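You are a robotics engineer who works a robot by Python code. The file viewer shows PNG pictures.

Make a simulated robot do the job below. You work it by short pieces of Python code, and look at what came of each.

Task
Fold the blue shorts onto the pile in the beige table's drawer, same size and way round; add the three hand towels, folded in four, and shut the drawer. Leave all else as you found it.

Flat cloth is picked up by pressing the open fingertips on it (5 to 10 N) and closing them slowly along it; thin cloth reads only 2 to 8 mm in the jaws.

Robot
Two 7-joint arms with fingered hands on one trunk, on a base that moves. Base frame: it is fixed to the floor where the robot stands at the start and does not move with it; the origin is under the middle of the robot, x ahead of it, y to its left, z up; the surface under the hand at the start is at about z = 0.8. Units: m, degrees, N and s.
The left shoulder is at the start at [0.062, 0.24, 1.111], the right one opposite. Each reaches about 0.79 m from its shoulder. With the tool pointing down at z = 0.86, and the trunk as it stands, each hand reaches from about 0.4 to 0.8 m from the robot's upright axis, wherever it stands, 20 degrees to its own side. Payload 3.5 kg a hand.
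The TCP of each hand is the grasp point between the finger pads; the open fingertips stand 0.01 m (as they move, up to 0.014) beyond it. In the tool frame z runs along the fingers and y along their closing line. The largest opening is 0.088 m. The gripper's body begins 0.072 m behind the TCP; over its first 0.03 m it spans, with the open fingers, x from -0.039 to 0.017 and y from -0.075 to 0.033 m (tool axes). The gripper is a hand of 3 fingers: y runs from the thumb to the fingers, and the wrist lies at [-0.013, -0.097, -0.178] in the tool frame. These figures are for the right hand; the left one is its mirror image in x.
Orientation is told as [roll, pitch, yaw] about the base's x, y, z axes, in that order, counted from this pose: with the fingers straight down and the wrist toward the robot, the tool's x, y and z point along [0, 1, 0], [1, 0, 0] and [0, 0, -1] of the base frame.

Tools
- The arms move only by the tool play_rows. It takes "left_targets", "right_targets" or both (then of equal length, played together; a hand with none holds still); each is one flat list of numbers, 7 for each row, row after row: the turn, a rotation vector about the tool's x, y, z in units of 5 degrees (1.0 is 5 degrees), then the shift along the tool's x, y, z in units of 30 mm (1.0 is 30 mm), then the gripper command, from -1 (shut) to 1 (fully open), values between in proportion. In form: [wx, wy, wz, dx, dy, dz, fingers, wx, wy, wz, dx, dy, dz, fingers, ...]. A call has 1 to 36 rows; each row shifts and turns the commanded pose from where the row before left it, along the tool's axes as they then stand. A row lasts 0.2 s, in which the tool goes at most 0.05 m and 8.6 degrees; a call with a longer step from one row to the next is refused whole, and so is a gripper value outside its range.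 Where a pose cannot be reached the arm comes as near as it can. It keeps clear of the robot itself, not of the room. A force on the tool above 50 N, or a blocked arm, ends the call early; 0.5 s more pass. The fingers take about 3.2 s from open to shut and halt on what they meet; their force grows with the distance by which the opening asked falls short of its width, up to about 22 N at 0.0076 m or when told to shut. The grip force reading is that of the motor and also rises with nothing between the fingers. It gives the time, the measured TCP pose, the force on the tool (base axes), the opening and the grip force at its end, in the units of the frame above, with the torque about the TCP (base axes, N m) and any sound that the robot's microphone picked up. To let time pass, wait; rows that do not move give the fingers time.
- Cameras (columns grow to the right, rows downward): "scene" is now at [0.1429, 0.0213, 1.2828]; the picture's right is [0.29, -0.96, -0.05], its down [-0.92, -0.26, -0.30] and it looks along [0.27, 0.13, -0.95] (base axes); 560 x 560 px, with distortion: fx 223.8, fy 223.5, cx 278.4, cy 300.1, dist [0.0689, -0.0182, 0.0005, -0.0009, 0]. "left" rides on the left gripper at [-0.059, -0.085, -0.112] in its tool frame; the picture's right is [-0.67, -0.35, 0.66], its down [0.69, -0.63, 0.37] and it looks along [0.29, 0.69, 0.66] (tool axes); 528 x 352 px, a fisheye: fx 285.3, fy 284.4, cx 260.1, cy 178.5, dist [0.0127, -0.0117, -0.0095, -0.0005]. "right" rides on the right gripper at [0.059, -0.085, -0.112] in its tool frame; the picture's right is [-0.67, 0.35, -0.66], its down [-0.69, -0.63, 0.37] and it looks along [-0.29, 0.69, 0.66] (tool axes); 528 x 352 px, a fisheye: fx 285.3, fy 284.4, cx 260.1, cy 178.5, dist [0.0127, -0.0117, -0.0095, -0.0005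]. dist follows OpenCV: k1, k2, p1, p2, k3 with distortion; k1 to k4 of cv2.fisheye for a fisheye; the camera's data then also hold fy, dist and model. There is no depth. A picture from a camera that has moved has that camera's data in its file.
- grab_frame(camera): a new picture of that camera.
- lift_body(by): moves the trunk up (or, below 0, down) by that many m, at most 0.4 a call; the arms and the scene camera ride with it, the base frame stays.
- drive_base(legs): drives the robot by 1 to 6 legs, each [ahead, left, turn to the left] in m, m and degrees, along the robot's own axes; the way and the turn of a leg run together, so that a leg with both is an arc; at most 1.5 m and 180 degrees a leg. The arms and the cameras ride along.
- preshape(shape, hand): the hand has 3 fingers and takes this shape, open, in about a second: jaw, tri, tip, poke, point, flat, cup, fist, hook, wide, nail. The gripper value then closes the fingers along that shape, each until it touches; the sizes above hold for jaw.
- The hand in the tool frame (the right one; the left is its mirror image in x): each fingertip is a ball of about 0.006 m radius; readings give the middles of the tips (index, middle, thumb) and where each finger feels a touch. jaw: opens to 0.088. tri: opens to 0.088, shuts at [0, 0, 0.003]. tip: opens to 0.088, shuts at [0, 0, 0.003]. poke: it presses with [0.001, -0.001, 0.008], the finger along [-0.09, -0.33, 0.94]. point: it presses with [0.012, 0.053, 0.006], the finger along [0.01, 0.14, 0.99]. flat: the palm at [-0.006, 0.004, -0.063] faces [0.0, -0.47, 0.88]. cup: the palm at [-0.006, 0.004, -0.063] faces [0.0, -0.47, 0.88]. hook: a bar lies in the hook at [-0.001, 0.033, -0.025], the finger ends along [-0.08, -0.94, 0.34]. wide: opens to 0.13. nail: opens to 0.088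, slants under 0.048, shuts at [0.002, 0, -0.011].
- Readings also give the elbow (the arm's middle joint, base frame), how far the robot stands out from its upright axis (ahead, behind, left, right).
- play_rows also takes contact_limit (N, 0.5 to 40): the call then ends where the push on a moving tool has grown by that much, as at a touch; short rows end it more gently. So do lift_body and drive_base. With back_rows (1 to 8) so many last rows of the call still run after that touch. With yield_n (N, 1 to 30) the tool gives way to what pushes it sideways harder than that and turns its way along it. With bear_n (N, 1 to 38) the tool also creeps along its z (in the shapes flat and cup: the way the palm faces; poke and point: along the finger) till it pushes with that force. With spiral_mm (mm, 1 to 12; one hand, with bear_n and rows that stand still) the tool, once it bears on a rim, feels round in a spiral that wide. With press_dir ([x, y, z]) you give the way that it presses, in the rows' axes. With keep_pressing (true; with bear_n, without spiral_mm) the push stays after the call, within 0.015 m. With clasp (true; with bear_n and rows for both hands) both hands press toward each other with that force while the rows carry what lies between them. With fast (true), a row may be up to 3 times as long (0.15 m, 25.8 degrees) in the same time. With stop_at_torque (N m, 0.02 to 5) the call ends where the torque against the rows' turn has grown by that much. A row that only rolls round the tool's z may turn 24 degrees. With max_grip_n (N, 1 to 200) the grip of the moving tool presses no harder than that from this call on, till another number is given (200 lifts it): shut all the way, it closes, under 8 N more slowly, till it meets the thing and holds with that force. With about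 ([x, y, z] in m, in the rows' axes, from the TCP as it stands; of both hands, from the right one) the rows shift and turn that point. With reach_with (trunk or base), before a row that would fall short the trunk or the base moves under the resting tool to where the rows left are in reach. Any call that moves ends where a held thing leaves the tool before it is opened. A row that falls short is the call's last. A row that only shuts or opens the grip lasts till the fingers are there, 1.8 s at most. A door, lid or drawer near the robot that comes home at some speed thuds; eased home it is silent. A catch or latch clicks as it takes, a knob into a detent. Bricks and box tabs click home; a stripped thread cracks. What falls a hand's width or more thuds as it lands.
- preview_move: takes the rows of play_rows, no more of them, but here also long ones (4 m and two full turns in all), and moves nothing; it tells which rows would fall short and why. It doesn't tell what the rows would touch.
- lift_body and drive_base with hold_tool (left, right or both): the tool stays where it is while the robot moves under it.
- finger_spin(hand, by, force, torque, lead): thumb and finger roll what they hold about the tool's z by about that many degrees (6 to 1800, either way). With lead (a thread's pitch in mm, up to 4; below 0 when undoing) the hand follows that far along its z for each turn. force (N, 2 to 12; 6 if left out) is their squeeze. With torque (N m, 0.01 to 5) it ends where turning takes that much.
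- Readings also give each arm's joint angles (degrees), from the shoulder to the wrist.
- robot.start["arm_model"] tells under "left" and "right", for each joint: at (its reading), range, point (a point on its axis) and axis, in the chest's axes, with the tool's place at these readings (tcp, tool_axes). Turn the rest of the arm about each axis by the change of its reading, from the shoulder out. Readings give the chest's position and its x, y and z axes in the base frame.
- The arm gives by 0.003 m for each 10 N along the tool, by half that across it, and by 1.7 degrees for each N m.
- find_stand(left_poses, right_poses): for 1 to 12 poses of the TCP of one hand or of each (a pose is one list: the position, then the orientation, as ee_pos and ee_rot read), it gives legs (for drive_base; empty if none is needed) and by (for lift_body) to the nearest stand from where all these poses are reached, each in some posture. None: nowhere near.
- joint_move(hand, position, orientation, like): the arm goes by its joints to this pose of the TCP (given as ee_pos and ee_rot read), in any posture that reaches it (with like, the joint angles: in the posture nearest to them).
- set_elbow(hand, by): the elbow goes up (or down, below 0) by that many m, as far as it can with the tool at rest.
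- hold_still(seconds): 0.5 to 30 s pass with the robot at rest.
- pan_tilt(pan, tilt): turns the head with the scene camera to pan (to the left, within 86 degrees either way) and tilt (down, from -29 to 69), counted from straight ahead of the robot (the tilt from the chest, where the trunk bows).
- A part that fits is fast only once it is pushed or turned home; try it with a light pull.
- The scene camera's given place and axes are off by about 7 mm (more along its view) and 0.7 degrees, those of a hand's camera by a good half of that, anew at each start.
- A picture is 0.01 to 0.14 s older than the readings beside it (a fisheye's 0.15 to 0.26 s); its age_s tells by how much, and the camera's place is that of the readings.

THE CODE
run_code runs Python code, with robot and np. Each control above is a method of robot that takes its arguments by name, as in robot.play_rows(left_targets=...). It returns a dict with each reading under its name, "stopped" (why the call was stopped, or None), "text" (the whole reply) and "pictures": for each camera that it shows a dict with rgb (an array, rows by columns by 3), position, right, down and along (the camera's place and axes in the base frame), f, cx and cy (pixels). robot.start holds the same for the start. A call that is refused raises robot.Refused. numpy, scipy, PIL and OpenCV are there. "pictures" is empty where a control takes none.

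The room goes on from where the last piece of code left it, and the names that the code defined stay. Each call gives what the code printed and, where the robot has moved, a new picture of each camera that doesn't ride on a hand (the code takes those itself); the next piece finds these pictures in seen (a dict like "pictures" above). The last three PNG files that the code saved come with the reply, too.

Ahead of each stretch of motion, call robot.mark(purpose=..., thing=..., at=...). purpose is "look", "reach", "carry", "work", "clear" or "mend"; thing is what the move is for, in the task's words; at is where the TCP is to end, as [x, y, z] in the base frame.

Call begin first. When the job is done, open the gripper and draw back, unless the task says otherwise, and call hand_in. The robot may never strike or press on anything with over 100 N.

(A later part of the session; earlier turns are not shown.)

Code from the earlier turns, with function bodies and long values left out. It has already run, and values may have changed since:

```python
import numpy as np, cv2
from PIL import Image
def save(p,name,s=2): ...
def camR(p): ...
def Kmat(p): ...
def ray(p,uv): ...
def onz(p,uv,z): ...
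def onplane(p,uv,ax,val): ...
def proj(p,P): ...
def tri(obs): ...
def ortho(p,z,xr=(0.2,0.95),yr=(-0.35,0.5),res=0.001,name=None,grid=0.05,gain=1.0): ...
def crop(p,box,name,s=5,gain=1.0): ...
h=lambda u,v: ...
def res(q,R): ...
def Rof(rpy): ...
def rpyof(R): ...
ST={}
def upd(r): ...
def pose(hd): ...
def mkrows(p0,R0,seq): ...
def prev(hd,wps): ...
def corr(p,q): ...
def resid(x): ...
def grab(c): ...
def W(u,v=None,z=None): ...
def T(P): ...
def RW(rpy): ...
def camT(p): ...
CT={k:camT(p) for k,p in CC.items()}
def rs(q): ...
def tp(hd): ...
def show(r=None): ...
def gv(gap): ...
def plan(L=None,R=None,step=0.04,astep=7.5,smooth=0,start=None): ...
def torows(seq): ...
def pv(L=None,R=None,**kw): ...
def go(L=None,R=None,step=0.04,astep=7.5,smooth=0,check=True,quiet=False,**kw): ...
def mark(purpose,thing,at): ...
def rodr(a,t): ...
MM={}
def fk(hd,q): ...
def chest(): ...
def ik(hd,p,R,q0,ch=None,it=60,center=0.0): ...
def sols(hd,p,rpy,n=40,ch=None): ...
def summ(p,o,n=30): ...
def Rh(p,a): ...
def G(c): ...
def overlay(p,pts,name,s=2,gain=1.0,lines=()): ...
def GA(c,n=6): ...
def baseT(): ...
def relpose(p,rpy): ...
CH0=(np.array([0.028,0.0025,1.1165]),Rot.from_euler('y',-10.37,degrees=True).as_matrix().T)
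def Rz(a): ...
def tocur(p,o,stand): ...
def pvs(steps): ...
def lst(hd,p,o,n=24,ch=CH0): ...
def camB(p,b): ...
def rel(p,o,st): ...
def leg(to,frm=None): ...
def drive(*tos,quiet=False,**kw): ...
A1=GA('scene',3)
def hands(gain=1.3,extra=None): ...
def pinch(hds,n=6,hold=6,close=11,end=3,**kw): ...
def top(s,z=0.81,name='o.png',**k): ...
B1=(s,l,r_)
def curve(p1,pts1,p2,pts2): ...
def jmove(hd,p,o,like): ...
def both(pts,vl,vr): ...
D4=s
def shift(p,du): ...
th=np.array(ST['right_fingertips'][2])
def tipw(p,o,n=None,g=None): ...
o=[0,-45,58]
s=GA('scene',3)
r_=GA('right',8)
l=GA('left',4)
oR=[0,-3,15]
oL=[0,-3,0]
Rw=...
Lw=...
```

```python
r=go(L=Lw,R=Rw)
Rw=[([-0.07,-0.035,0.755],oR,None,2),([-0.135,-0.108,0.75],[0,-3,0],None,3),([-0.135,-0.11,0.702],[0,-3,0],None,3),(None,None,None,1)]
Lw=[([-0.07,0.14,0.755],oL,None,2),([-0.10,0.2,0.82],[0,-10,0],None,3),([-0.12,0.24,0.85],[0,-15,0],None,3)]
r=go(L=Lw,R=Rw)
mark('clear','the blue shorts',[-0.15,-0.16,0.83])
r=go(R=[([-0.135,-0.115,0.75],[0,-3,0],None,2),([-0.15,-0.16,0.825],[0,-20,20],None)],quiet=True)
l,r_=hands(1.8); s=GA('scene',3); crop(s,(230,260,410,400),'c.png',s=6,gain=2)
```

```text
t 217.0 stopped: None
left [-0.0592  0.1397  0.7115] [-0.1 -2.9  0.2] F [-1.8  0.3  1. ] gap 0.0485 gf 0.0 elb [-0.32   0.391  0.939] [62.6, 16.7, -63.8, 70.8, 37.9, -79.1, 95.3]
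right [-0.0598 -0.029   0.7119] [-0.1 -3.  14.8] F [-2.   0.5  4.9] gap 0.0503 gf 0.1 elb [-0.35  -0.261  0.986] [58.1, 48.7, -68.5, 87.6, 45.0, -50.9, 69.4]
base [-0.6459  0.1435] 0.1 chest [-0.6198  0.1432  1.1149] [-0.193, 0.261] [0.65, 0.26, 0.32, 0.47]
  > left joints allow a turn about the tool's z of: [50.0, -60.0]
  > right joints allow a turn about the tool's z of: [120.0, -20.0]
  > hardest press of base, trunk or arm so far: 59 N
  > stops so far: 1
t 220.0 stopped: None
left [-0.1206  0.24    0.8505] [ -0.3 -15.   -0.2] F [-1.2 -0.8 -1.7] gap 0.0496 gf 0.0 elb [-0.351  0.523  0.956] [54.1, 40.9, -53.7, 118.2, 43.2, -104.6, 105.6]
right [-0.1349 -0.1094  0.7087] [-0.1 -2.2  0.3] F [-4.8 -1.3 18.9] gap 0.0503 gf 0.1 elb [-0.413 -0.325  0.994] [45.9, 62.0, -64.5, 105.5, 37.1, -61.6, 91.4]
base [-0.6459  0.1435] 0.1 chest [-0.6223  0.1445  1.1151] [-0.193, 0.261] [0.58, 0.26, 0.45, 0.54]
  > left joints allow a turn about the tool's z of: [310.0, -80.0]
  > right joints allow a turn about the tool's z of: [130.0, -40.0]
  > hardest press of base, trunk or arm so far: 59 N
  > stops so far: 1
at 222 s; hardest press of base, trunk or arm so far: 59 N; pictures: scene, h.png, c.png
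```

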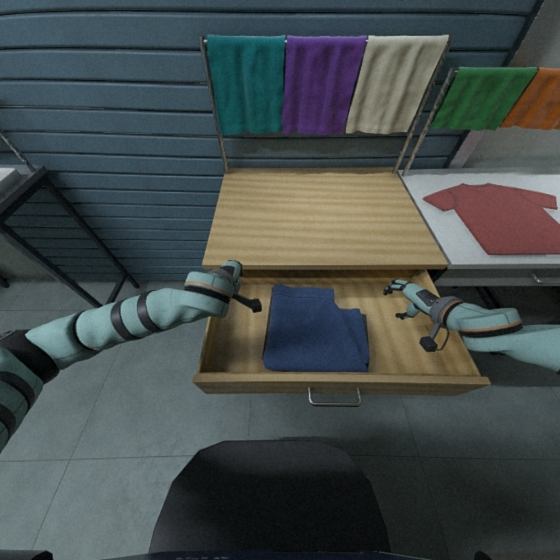

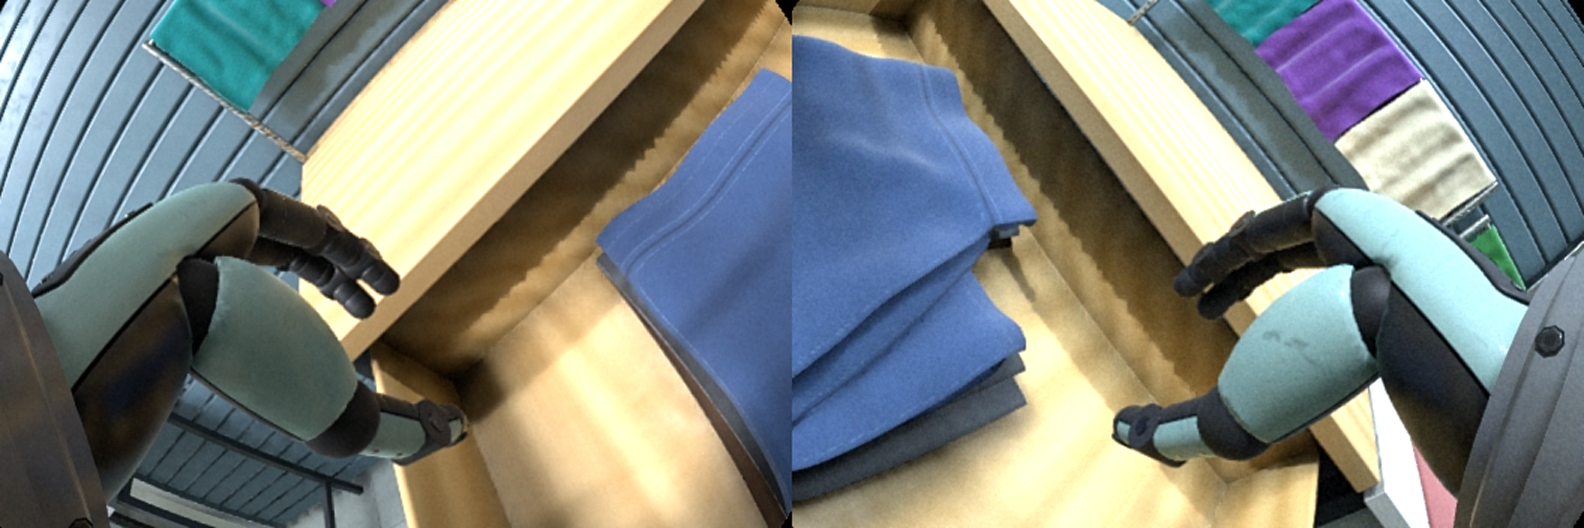

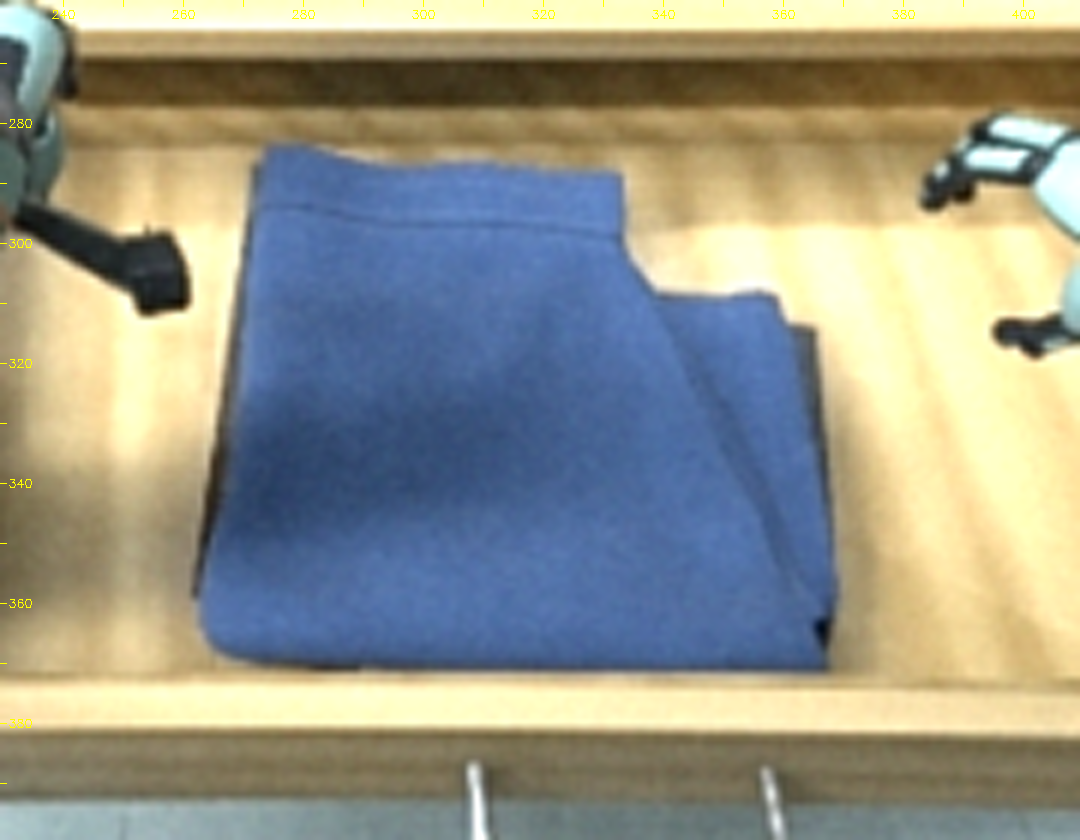

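```python
F1=s
print('waist corner',tri([(s,(333,288.5)),(r_,(163,147)),(l,(508,45.5))]),'waist L',tri([(s,(273,284.5)),(l,(398,160))]))
print('outline',onz(s,[(263,361),(266,368),(367,371),(369,357),(359,309),(333,288.5),(273,284.5)],0.715))
def strip(items,name):
    ims=[]
    for p,P in items:
        c=proj(p,[P])[0]; x0,y0=int(c[0])-14,int(c[1])-14
        pad=cv2.copyMakeBorder(p['rgb'],40,40,40,40,cv2.BORDER_CONSTANT)
        im=pad[y0+40:y0+68,x0+40:x0+68]; im=cv2.resize(np.clip(im*1.6,0,255).astype(np.uint8),None,fx=10,fy=10,interpolation=cv2.INTER_CUBIC)
        cv2.drawMarker(im,(int((c[0]-x0+0.5)*10),int((c[1]-y0+0.5)*10)),(255,0,0),cv2.MARKER_CROSS,12,1)
        cv2.putText(im,'%d,%d'%(x0,y0),(2,12),0,0.45,(255,255,0),1); ims.append(im)
    n=5; rows=[np.concatenate(ims[i:i+n]+[np.zeros_like(ims[0])]*(n-len(ims[i:i+n])),1) for i in range(0,len(ims),n)]
    Image.fromarray(np.concatenate(rows,0)).save(name)
g1=tri([(CT['S1'],h(410,481)),(CT['S5'],h(452,11)),(A1,(200,37.5)),(D4,h(571,92))]); g2=tri([(CT['S1'],h(574,485)),(CT['S5'],h(653,11)),(D4,h(739,92))]); print(g1,g2)
V=[CT['S1'],CT['S5'],A1,B1[0],D4]
strip([(p,g1[0]) for p in V]+[(p,g2[0]) for p in V]+[(p,[g1[0][0],0.345,g1[0][2]]) for p in (CT['S1'],CT['S5'],A1,CT['L5'],D4)],'c.png')
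```

```text
waist corner (array([-0.035 , -0.0428,  0.7257]), [0.0015, 0.0013, 0.0014]) waist L (array([-0.0278,  0.1516,  0.7344]), [0.0025, 0.0025])
outline [[-0.272   0.1762  0.715 ]
 [-0.2907  0.1675  0.715 ]
 [-0.296  -0.0945  0.715 ]
 [-0.2586 -0.1085  0.715 ]
 [-0.1058 -0.1136  0.715 ]
 [-0.026  -0.0448  0.715 ]
 [-0.0097  0.1538  0.715 ]]
(array([0.5199, 0.1164, 1.1684]), [0.0003, 0.0003, 0.0023, 0.0021]) (array([ 0.5172, -0.115 ,  1.17  ]), [0.0008, 0.0009, 0.0004])
at 222 s; hardest press of base, trunk or arm so far: 59 N; pictures: c.png
```

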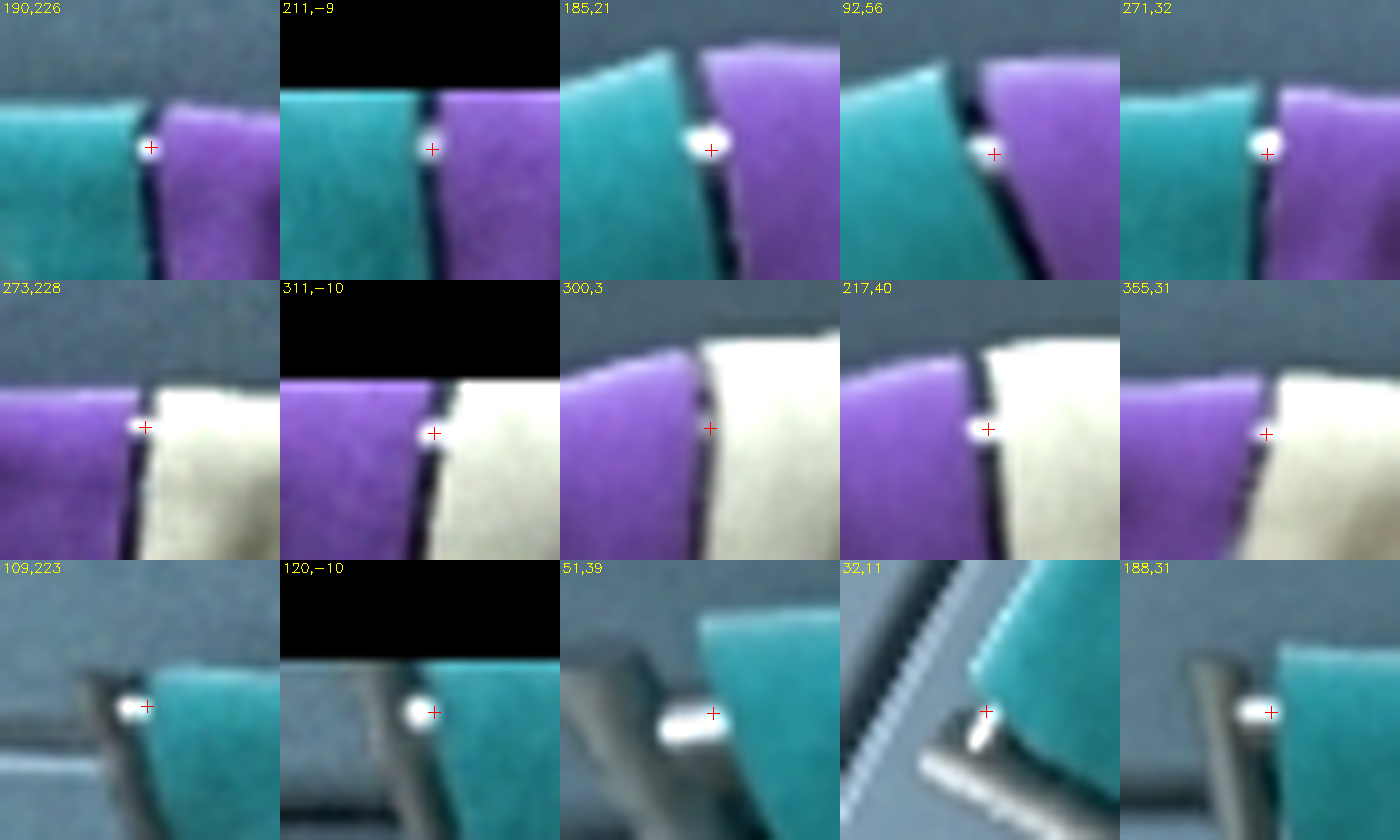

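```python
show()
for yaw in (-30,-45):
  for vv in (0.27,0.22):
    o=[-8,-56,yaw]
    Lw=[([-0.25,0.36,0.845],[0,-40,yaw],gv(0.01)),([-0.365,0.36,0.82],[0,-50,yaw-10],None),([-0.365,vv+0.02,0.75],o,None),([-0.345,vv,0.735],o,None),([-0.15,vv,0.735],[-8,-56,yaw+8],None),([0.012,vv,0.735],[-5,-58,-15],None),([-0.06,vv,0.76],[-5,-50,-15],None),([-0.07,vv,0.86],[0,-35,-10],None)]
    print(yaw,vv,pv(L=Lw)[:250])
```

```text
t 221.6 stopped: None
left [-0.1194  0.2386  0.8502] [ -0.2 -14.9  -0.2] F [-0.6 -1.3 -0.9] gap 0.0496 gf 0.1 elb [-0.35   0.522  0.954] [54.2, 40.9, -53.5, 118.5, 43.5, -105.0, 105.6]
right [-0.1523 -0.161   0.8174] [ -0.1 -20.7  20. ] F [-2.1 -1.7  0. ] gap 0.0492 gf 0.1 elb [-0.492 -0.386  1.085] [33.6, 87.2, -53.1, 120.0, 9.9, -27.0, 87.7]
base [-0.6459  0.1436] 0.2 chest [-0.6202  0.1429  1.1137] [-0.193, 0.261] [0.58, 0.26, 0.44, 0.6]
-30 0.27 28 rows; every row is in reach
-30 0.22 29 rows; left hand would fall short: row 14, 15, 16, 17, 18, 19, 20, 21, 22, 23, 24, 28, 29 (row 14: the arm would meet the robot's body; short by 0.012 m and 0.0 degrees; another posture of the arm reaches the last pose; with reach_with the robot lo
-45 0.27 29 rows; every row is in reach
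-45 0.22 30 rows; every row is in reach
at 222 s; hardest press of base, trunk or arm so far: 59 N; pictures: scene
```

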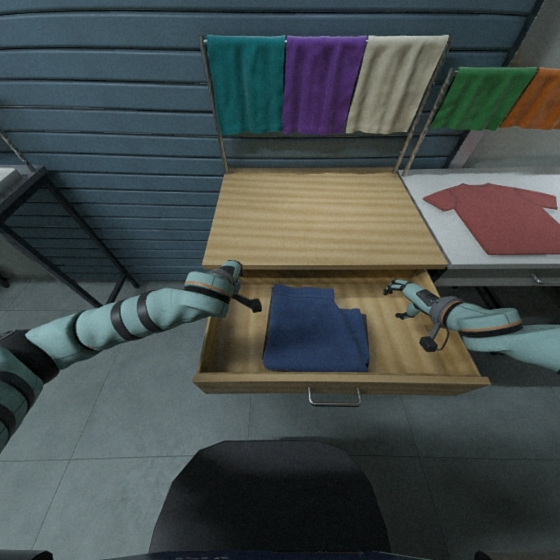

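```python
import time
s=G('scene')
from PIL import Image
Image.fromarray(s['rgb']).resize((1120,1120),Image.LANCZOS).save('s.png')
print(ST.keys())
```

```text
dict_keys(['stopped', 'time_s', 'left_ee_pos', 'left_ee_rot', 'left_force', 'left_torque', 'left_finger_gap', 'left_grip_force', 'left_shape', 'left_fingertips', 'left_joint angles', 'left_elbow', 'right_ee_pos', 'right_ee_rot', 'right_force', 'right_torque', 'right_finger_gap', 'right_grip_force', 'right_shape', 'right_fingertips', 'right_joint angles', 'right_elbow', 'trunk travel left (down, up)', 'robot x, y, heading', 'stands out', 'chest position', 'chest axes', 'head pan, tilt', 'arm_model', "left joints allow a turn about the tool's z of", 'left_mean force', 'left_touch', 'right_mean force', 'the trunk leant on something, up to 61 N', 'hardest press of base, trunk or arm so far', 'stops so far', 'stopped in row 9 (right hand)', 'the trunk leant on something, up to 48 N', "right joints allow a turn about the tool's z of", 'stopped in row 19 (right hand)', 'right_touch', 'stopped in row 7 (right hand)'])
at 222 s; hardest press of base, trunk or arm so far: 59 N; pictures: s.png
```

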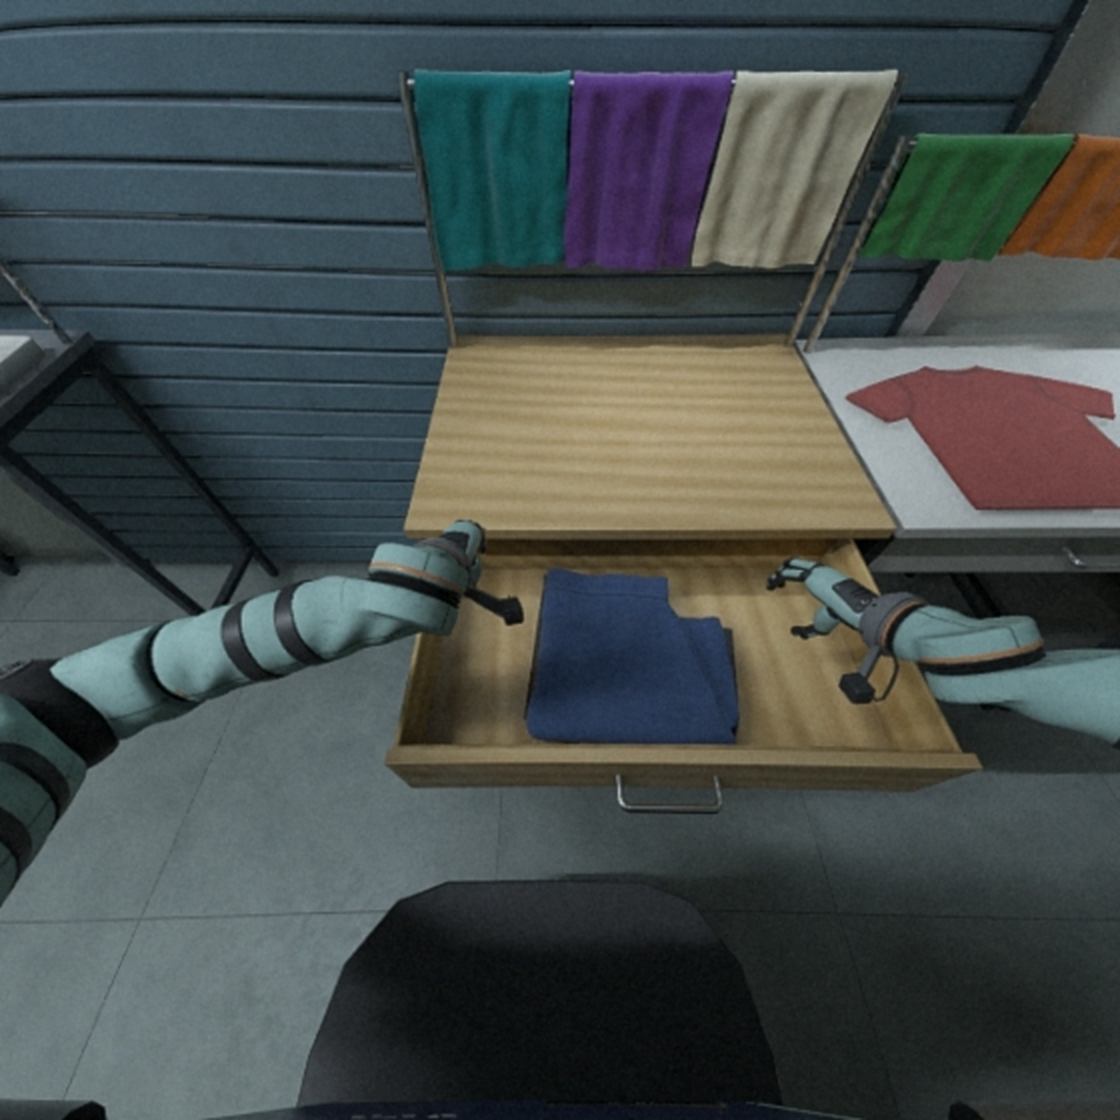

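```python
show()
print(CH0)
am=robot.start['arm_model']
print(am['left'])
s=GA('scene',8)
crop(s,(180,20,560,180),'c.png',4,1.6)
```

```text
t 221.6 stopped: None
left [-0.1194  0.2386  0.8502] [ -0.2 -14.9  -0.2] F [-0.6 -1.3 -0.9] gap 0.0496 gf 0.1 elb [-0.35   0.522  0.954] [54.2, 40.9, -53.5, 118.5, 43.5, -105.0, 105.6]
right [-0.1523 -0.161   0.8174] [ -0.1 -20.7  20. ] F [-2.1 -1.7  0. ] gap 0.0492 gf 0.1 elb [-0.492 -0.386  1.085] [33.6, 87.2, -53.1, 120.0, 9.9, -27.0, 87.7]
base [-0.6459  0.1436] 0.2 chest [-0.6202  0.1429  1.1137] [-0.193, 0.261] [0.58, 0.26, 0.44, 0.6]
(array([0.028 , 0.0025, 1.1165]), array([[ 0.9837,  0.    ,  0.18  ],
       [-0.    ,  1.    ,  0.    ],
       [-0.18  , -0.    ,  0.9837]]))
{'at': [-4.58, 95.93, 8.0, 130.67, 78.86, -64.21, 69.17], 'range': [[-66.0, 170.0], [-23.0, 147.0], [-147.0, 147.0], [2.0, 144.0], [-164.0, 164.0], [-164.0, 164.0], [-172.0, 172.0]], 'point': [[0.0366, 0.1716, 0.001], [0.035, 0.239, 0.0011], [0.0336, 0.3288, 0.0106], [0.059, 0.5387, 0.0347], [0.1476, 0.502, 0.0365], [0.2968, 0.3774, 0.0328], [0.3373, 0.3776, -0.0044]], 'axis': [[0.0011, -0.955, -0.2967], [0.997, 0.0239, -0.0734], [0.0161, -0.9943, -0.1051], [0.0639, 0.106, -0.9923], [-0.7673, 0.641, 0.019], [-0.9152, -0.3075, -0.2604], [-0.7374, -0.0035, 0.6754]], 'slides': [False, False, False, False, False, False, False], 'tcp': [0.4245, 0.3655, -0.1244], 'tool_axes': [[-0.0009, 1.0, 0.0043], [0.9832, 0.0001, 0.1825], [0.1825, 0.0044, -0.9832]]}
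at 222 s; hardest press of base, trunk or arm so far: 59 N; pictures: c.png
```

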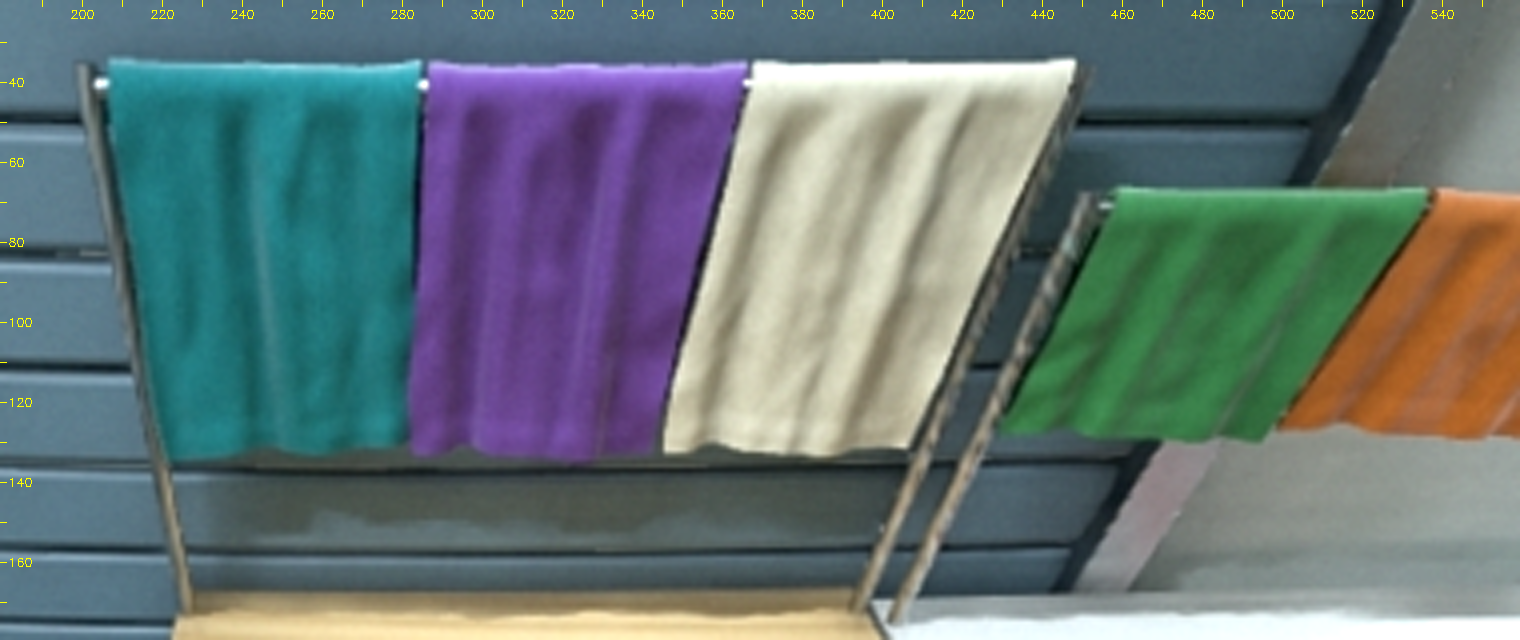

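```python
for hd,sg in(('left',1),('right',-1)):
    for pit in(-25,-45):
        lst(hd,[0.745,0.09*sg,1.175],[0,pit,0])
print('--- pair yaw -45')
lst('left',[0.60,0.064,0.83],[0,-20,-45]); lst('right',[0.473,-0.064,0.83],[0,-20,-45])
```

```text
left [0.745, 0.09, 1.175] [0, -25, 0]
    [ 95.  -1.  24.  59.   7. -91.  32.] [0.37 0.14 1.1 ] m22
    [ 97.  28. -33.  60.  53. -89.  63.] [0.39 0.25 1.15] m51
    [105.  36. -54.  60.  66. -80.  70.] [0.38 0.28 1.19] m58
    [136. -14. 123.  60. -71. -48. -13.] [0.31 0.05 1.24] m9
    [ 143.   29. -144.   60.  118.  -31.   68.] [0.32 0.21 1.33] m3
    [ 93.  10.   2.  59. 149.  94. 169.] [0.38 0.19 1.1 ] m3
    [134. -14. 120.  60.  86.  50. 142.] [0.31 0.05 1.23] m9
    [ 119.   41.  -86.   60. -134.   65. -140.] [0.36 0.28 1.25] m30
    [ 143.   29. -143.   60.  -78.   31. -128.] [0.32 0.21 1.33] m4
left [0.745, 0.09, 1.175] [0, -45, 0]
    [ 79.   4.   3.  77.   7. -75.  38.] [0.37 0.18 1.03] m27
    [ 84.  27. -28.  77.  27. -77.  67.] [0.38 0.28 1.08] m50
    [ 96.  41. -57.  78.  39. -72.  87.] [0.38 0.32 1.15] m64
    [141. -20. 137.  78. -27. -27. -71.] [0.28 0.02 1.24] m3
    [ 135.   41. -124.   78.   50.  -49.  124.] [0.33 0.27 1.31] m23
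    [ 80.  -3.  13.  77. 141.  72. 169.] [0.36 0.15 1.02] m3
    [  80.   18.  -14.   77.  155.   77. -169.] [0.38 0.24 1.05] m3
    [ 90. -20.  43.  78. 132.  61. 151.] [0.33 0.07 1.05] m3
    [  83.   25.  -25.   77.  161.   78. -160.] [0.38 0.27 1.07] m3
right [0.745, -0.09, 1.175] [0, -25, 0]
    [101. -10.  44.  60. -11. -85.  20.] [ 0.36 -0.1   1.12] m13
    [ 97.  28. -32.  60.  53. -89.  63.] [ 0.39 -0.25  1.14] m51
    [ 135.   37. -121.   60.   99.  -45.   75.] [ 0.33 -0.25  1.31] m26
    [ 95.  -1.  24.  60. 133.  91. 158.] [ 0.37 -0.14  1.1 ] m14
    [ 93.  10.   2.  59. 149.  94. 169.] [ 0.39 -0.19  1.1 ] m3
    [103. -12.  50.  60. 117.  83. 149.] [ 0.35 -0.09  1.12] m11
    [ 109.   39.  -65.   60. -151.   75. -150.] [ 0.38 -0.28  1.21] m13
    [136. -13. 124.  60.  83.  47. 142.] [ 0.31 -0.05  1.24] m10
    [ 143.   30. -143.   60.  -78.   31. -128.] [ 0.32 -0.21  1.33] m4
right [0.745, -0.09, 1.175] [0, -45, 0]
    [ 79.   2.   6.  77.   5. -74.  35.] [ 0.37 -0.17  1.02] m25
    [144. -17. 142.  78. -25. -25. -79.] [ 0.28 -0.02  1.25] m5
    [121.  47. -99.  78.  48. -59. 110.] [ 0.35 -0.31  1.26] m48
    [ 80.  -3.  13.  77. 141.  72. 169.] [ 0.36 -0.15  1.02] m3
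    [  80.   18.  -15.   77.  155.   78. -169.] [ 0.38 -0.24  1.05] m3
    [ 89. -20.  43.  78. 132.  62. 151.] [ 0.33 -0.07  1.05] m3
    [  82.   25.  -24.   77.  161.   78. -161.] [ 0.38 -0.26  1.07] m3
    [ 126.   45. -108.   78. -161.   55.  -95.] [ 0.34 -0.3   1.28] m3
--- pair yaw -45
left [0.6, 0.064, 0.83] [0, -20, -45]
    [ 39.  -0.   3.  91.  56. -83. -11.] [0.24 0.22 0.86] m23
    [ 83.  52. -92.  92.  32. -17.  68.] [0.35 0.39 1.09] m52
    [ 107.   43. -129.   92.  -37.  -22.  164.] [0.37 0.32 1.18] m8
    [  39.   13.  -10.   91. -160.   73.  137.] [0.25 0.28 0.87] m4
    [  62.   47.  -60.   92. -137.   34. -169.] [0.31 0.4  1.  ] m3
    [  85.   52.  -94.   92. -160.   16. -115.] [0.35 0.38 1.1 ] m4
    [ 114.   36. -142.   91.  122.   31.  -11.] [0.38 0.28 1.2 ] m5
right [0.473, -0.064, 0.83] [0, -20, -45]
    [  28.  -13.  -33.  101.  -12. -133.  111.] [ 0.17 -0.14  0.84] m10
    [  37.   -2.  -42.  101.   24. -160.  142.] [ 0.22 -0.19  0.85] m4
    [  92.   22.  -97.  102.  117. -160. -144.] [ 0.39 -0.23  1.08] m4
    [ 129.    2. -134.  101.  110.  -89. -169.] [ 0.34 -0.09  1.22] m3
    [ 121.   10. -126.  102. -137.  105.  -50.] [ 0.36 -0.13  1.2 ] m21
at 222 s; hardest press of base, trunk or arm so far: 59 N; pictures: none, as the robot has not moved
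```

```python
def margin(hd,q):
    rg=MM[hd]['rg']; return float(np.min(np.minimum(q-rg[:,0],rg[:,1]-q)))
def best(hd,p,Q,dz=0,branch=-1,seeds=None):
    ch=(CH0[0]+[0,0,dz],CH0[1])
    seeds=seeds or ([[40,30,-40,110,40,-90,80],[80,40,-80,100,50,-80,130],[60,50,-60,100,40,-40,40],[30,0,-20,100,0,-110,100]] if branch<0 else [[120,10,-126,100,-137,100,-50],[110,40,-110,90,-150,50,-90]])
    b=(-1,None,None)
    for s_ in seeds:
        q,e,P=ik(hd,p,Q,s_,ch,it=45,center=0.25)
        if e<2e-3 and np.sign(q[5])==branch:
            m=margin(hd,q)
            if m>b[0]: b=(m,q,P[3])
    return b
t0=time.time()
res=[]
for dz in(0,0.12,0.22):
  for g in(-30,-45,-60):
    psi=-90-g
    for ub in(-0.26,-0.34):
      for dv in(0.15,0.25,0.35,0.45):
        st=(ub,dv,psi); ms=[]
        for (v,z,pit) in((-0.12,1.05,-30),(0.09,0.825,-40)):
            Q=Rz(-90)@Rof([0,pit,0]); M=Rz(-psi)
            for hd,u in(('left',0.208),('right',0.028)):
                p=M@(np.array([u,v,z])-[ub,dv,0]); ms.append(best(hd,p,M@Q,dz)[0])
        res.append((min(ms),dz,g,ub,dv,np.round(ms)))
res.sort(key=lambda a:-a[0])
for r in res[:25]: print(r)
print(time.time()-t0)
```

```text
(16.497119013470236, 0, -45, -0.26, 0.45, array([45., 22., 49., 16.]))
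(10.144045918818584, 0, -30, -0.26, 0.45, array([68., 25., 36., 10.]))
(7.158501571735949, 0.12, -30, -0.26, 0.45, array([70., 27., 10.,  7.]))
(6.4205526149532375, 0, -60, -0.26, 0.35, array([42., 17., 47.,  6.]))
(3.0, 0, -45, -0.26, 0.35, array([60., 14., 34.,  3.]))
(-1, 0, -30, -0.26, 0.15, array([12., -1., -1., -1.]))
(-1, 0, -30, -0.26, 0.25, array([24.,  3., -1., -1.]))
(-1, 0, -30, -0.26, 0.35, array([43., 10., 25., -1.]))
(-1, 0, -30, -0.34, 0.15, array([28.,  5., -1., -1.]))
(-1, 0, -30, -0.34, 0.25, array([39.,  7., -1., -1.]))
(-1, 0, -30, -0.34, 0.35, array([58., 17., -1., -1.]))
(-1, 0, -30, -0.34, 0.45, array([56., 32., -1.,  3.]))
(-1, 0, -45, -0.26, 0.15, array([22., -1., -1., -1.]))
(-1, 0, -45, -0.26, 0.25, array([38.,  3.,  3., -1.]))
(-1, 0, -45, -0.34, 0.15, array([37.,  3., -1., -1.]))
(-1, 0, -45, -0.34, 0.25, array([54.,  4., -1., -1.]))
(-1, 0, -45, -0.34, 0.35, array([60., 16., -1., -1.]))
(-1, 0, -45, -0.34, 0.45, array([-1., 28., -1., 11.]))
(-1, 0, -60, -0.26, 0.15, array([36., -1., -1., -1.]))
(-1, 0, -60, -0.26, 0.25, array([55.,  4., -1., -1.]))
(-1, 0, -60, -0.26, 0.45, array([-1., 28., -1., 21.]))
(-1, 0, -60, -0.34, 0.15, array([53.,  3., -1., -1.]))
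(-1, 0, -60, -0.34, 0.25, array([53.,  6., -1., -1.]))
(-1, 0, -60, -0.34, 0.35, array([22., 15., -1.,  3.]))
(-1, 0, -60, -0.34, 0.45, array([-1., 29., -1., 17.]))
13.734846591949463
at 222 s; hardest press of base, trunk or arm so far: 59 N; pictures: none, as the robot has not moved
```

```python
yaw=-30; vv=0.27; o=[-8,-56,yaw]
L1=[([-0.25,0.36,0.845],[0,-40,yaw],gv(0.01)),([-0.365,0.36,0.82],[0,-50,yaw-10],None),([-0.365,vv+0.02,0.75],o,None),([-0.352,vv,0.735],o,None)]
R1=[([-0.14,-0.12,0.93],[0,-22,12],gv(0.06)),([-0.13,-0.06,1.04],[0,-24,6],None),([-0.12,-0.02,1.12],[0,-25,2],None),([-0.12,-0.01,1.14],[0,-25,0],None)]
print(pv(L1,R1,step=0.035,smooth=1))
mark('reach','drawer',[-0.352,vv,0.735])
r=go(L=L1,R=R1,step=0.035,smooth=1)
l,r_=hands()
```

```text
14 rows; every row is in reach
t 225.5 stopped: None
left [-0.3546  0.2701  0.7343] [ -7.7 -56.3 -30.3] F [-7.9  2.2 -2.8] gap 0.0089 gf 0.2 elb [-0.606  0.616  0.916] [0.0, 55.0, -62.6, 114.9, -105.0, -51.5, 157.6]
right [-0.1206 -0.0106  1.1395] [ -0.  -25.1   0. ] F [-3.  -0.3 -0.7] gap 0.0577 gf 0.0 elb [-0.348 -0.295  1.189] [95.0, 69.8, -51.2, 126.9, 86.3, -108.6, 110.4]
base [-0.6459  0.1435] 0.1 chest [-0.6222  0.1445  1.1144] [-0.193, 0.261] [0.57, 0.26, 0.55, 0.5]
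  > left_touch: [-, [0.0141, 0.024, 0.0], -]
  > left joints allow a turn about the tool's z of: [150.0, -140.0]
  > right joints allow a turn about the tool's z of: [40.0, -140.0]
  > hardest press of base, trunk or arm so far: 59 N
  > stops so far: 1
at 226 s; hardest press of base, trunk or arm so far: 59 N; pictures: scene, h.png
```

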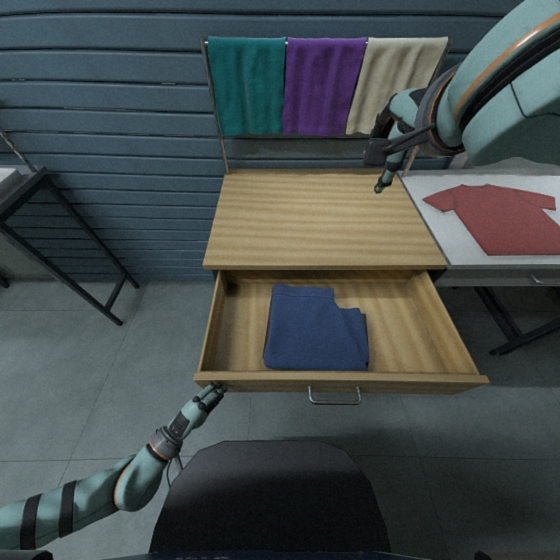

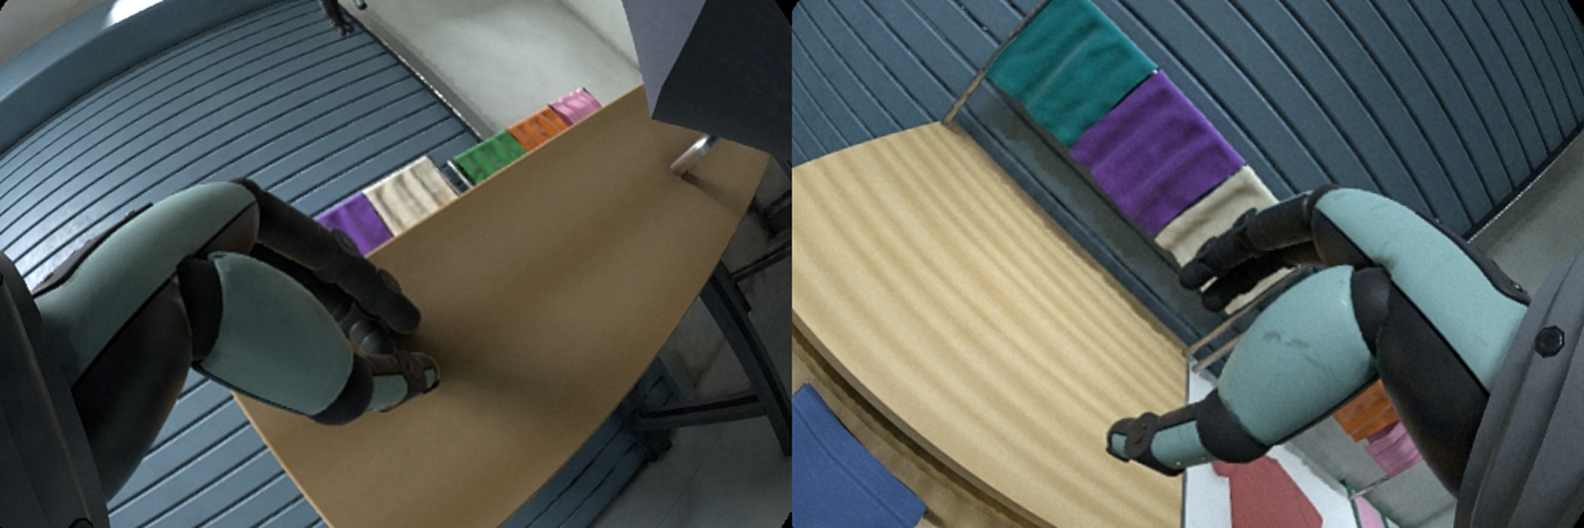

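```python
L2=[([-0.335,vv,0.735],o,None,2),([-0.15,vv,0.735],[-8,-56,-22],None),([-0.035,vv,0.735],[-5,-58,-15],None),([-0.015,vv,0.735],None,None,2)]
print(pv(L2,step=0.025))
mark('work','drawer',[0.012,vv,0.735])
r=go(L=L2,step=0.025)
r=go(L=[([0.022,vv,0.735],None,None)],step=0.005,contact_limit=9)
```

```text
17 rows; every row is in reach
t 229.4 stopped: None
left [-0.0149  0.2683  0.7332] [ -5.  -57.5 -15.1] F [-6.8 -4.7 -1.2] gap 0.0092 gf 0.0 elb [-0.419  0.491  0.872] [36.6, 29.3, -49.3, 68.4, -92.0, -36.9, 158.0]
right [-0.1197 -0.0112  1.1391] [ -0.  -25.1   0. ] F [-3.4 -1.  -0.6] gap 0.0577 gf 0.0 elb [-0.348 -0.294  1.189] [95.2, 69.8, -51.3, 127.0, 86.4, -108.7, 110.6]
base [-0.6459  0.1436] 0.1 chest [-0.6208  0.1434  1.1144] [-0.193, 0.261] [0.66, 0.26, 0.42, 0.51]
  > left_touch: [-, [0.0128, 0.0147, 0.0071], -]
  > left joints allow a turn about the tool's z of: [160.0, -90.0]
  > hardest press of base, trunk or arm so far: 59 N
  > stops so far: 1
t 230.6 stopped: stopped in row 4 (left hand): the force on the tool changed by as much as was asked; the commanded pose now lies on the row's line, as far along as the tool got
left [-0.0095  0.2685  0.7325] [ -4.8 -57.9 -15.2] F [-5.  -3.4 -2.5] gap 0.01 gf 0.0 elb [-0.414  0.488  0.874] [37.6, 28.8, -49.8, 66.5, -92.8, -37.7, 159.8]
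right [-0.1195 -0.011   1.1391] [ -0.  -25.1   0. ] F [-4.1 -1.8 -0.3] gap 0.0577 gf 0.0 elb [-0.348 -0.294  1.189] [95.2, 69.8, -51.3, 127.1, 86.4, -108.7, 110.6]
base [-0.6458  0.1435] 0.1 chest [-0.6204  0.1436  1.1144] [-0.193, 0.261] [0.66, 0.26, 0.42, 0.5]
  > left_touch: [-, [0.0134, 0.0163, 0.0062], -]
  > left joints allow a turn about the tool's z of: [160.0, -90.0]
  > hardest press of base, trunk or arm so far: 59 N
  > stops so far: 1
  > stopped in row 4 (left hand): the force on the tool changed by as much as was asked; the commanded pose now lies on the row's line, as far along as the tool got
at 231 s; hardest press of base, trunk or arm so far: 59 N; pictures: scene
```

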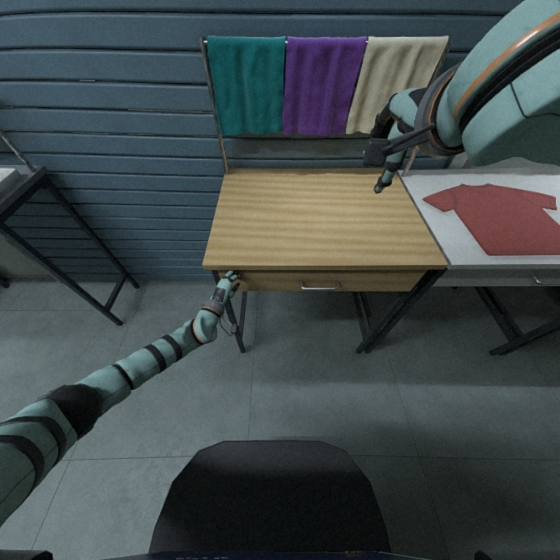

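```python
s=GA('scene',6); l=GA('left',4)
crop(s,(190,250,460,310),'c.png',5,1.6)
overlay(s,[],'ov.png',3,1.5,lines=[([-0.004,-0.055,0.716],[-0.004,0.055,0.716]),([0.032,-0.333,0.658],[0.032,0.333,0.658]),([0,-0.37,0.8],[0,0.37,0.8])])
im=Image.open('ov.png').crop((550,720,1400,950)); im.resize((1700,460),Image.LANCZOS).save('ov.png')
overlay(l,[],'ol.png',2,1.5,lines=[([-0.004,-0.055,0.716],[-0.004,0.055,0.716]),([0.032,-0.333,0.658],[0.032,0.333,0.658]),([0,-0.37,0.8],[0,0.37,0.8])])
```

```text
at 231 s; hardest press of base, trunk or arm so far: 59 N; pictures: c.png, ov.png, ol.png
```

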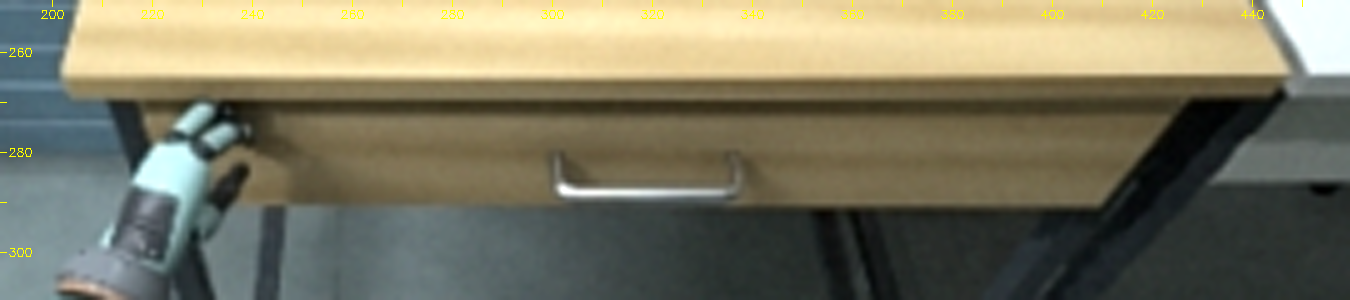

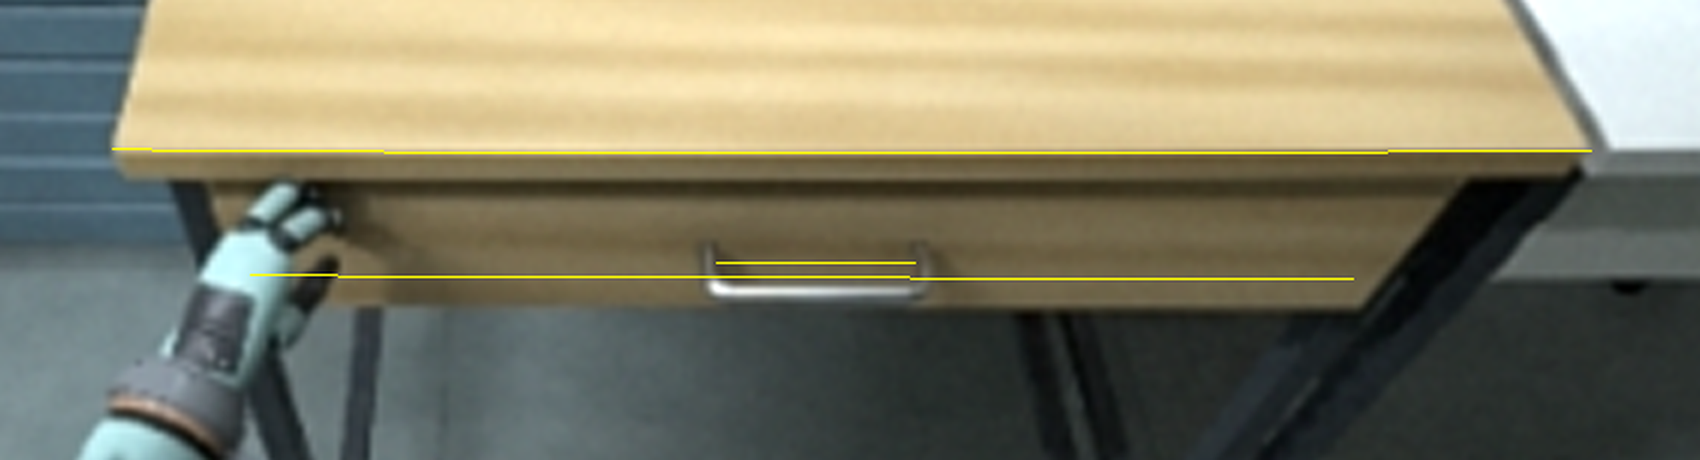

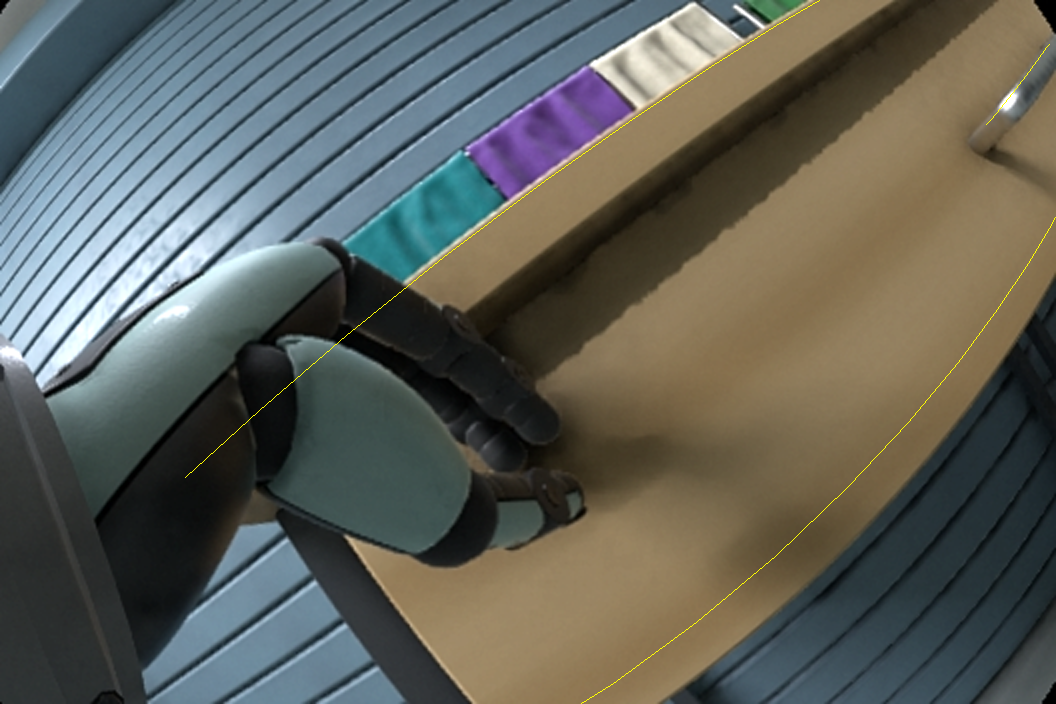

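```python
L3=[([0.012,vv,0.722],None,None,6)]
r=go(L=L3,step=0.005,quiet=True); print(tp('left')[0],ST['left_force'],ST['stopped'])
L4=[([-0.05,0.285,0.735],[-4,-54,-15],None),([-0.085,0.33,0.83],[0,-38,-12],gv(0.06)),([-0.096,0.42,1.0],[0,-28,-12],None),([-0.096,0.45,1.13],[0,-25,-12],None)]
print(pv(L4,smooth=1))
mark('clear','drawer',[-0.096,0.45,1.13])
r=go(L=L4,smooth=1)
print(pvs([((-0.22,0.231,0),([0.526,0.321,1.18],[0,-25,0]),([0.526,0.141,1.18],[0,-25,0]))]))
```

```text
[0.0098 0.2711 0.7223] [-12.2, -2.5, -4.2] None
14 rows; every row is in reach
t 235.7 stopped: None
left [-0.0888  0.4519  1.1324] [  0.  -24.4 -11.8] F [ 0.5 -1.  -1.7] gap 0.0614 gf 0.0 elb [-0.474  0.661  1.187] [70.5, 96.5, -37.9, 115.2, 89.6, -58.3, 55.1]
right [-0.1193 -0.01    1.139 ] [ -0.  -25.1   0. ] F [-3.4 -0.6  0.4] gap 0.0577 gf 0.0 elb [-0.348 -0.294  1.19 ] [95.1, 69.8, -51.3, 127.1, 86.3, -108.7, 110.7]
base [-0.6459  0.1435] 0.1 chest [-0.6202  0.1446  1.115 ] [-0.193, 0.261] [0.61, 0.26, 0.59, 0.5]
  > left joints allow a turn about the tool's z of: [100.0, -80.0]
  > hardest press of base, trunk or arm so far: 59 N
  > stops so far: 1
every row is in reach
at 236 s; hardest press of base, trunk or arm so far: 59 N; pictures: scene
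```

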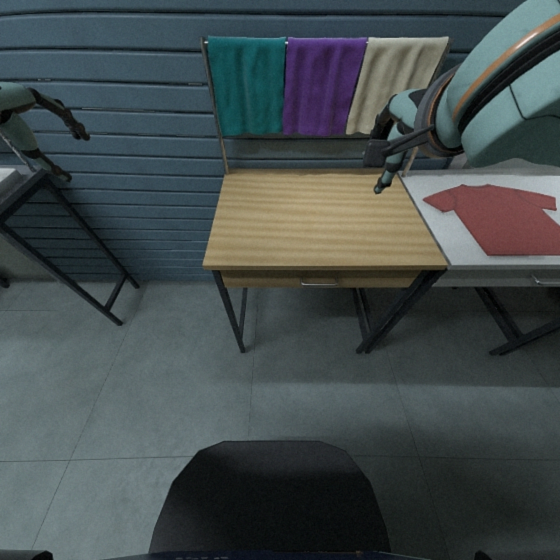

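```python
s=GA('scene',4)
print('dark feet',onz(s,[(121,324),(137,287)],0.0))
print('dark top back-right',onz(s,[(46,169),(0,205)],0.8))
print('beige feet',onz(s,[(243,352),(358,352),(368,352)],0.0))
print('white far foot',onz(s,[(493,353)],0.0))
l,r_=hands()
```

```text
dark feet [[0.2339 1.1422 0.    ]
 [0.5354 1.1511 0.    ]]
dark top back-right [[0.5335 1.1088 0.8   ]
 [0.276  1.1231 0.8   ]]
beige feet [[ 0.0398  0.3489  0.    ]
 [ 0.0445 -0.3489  0.    ]
 [ 0.0453 -0.4088  0.    ]]
white far foot [[ 0.0528 -1.1313  0.    ]]
at 236 s; hardest press of base, trunk or arm so far: 59 N; pictures: h.png
```

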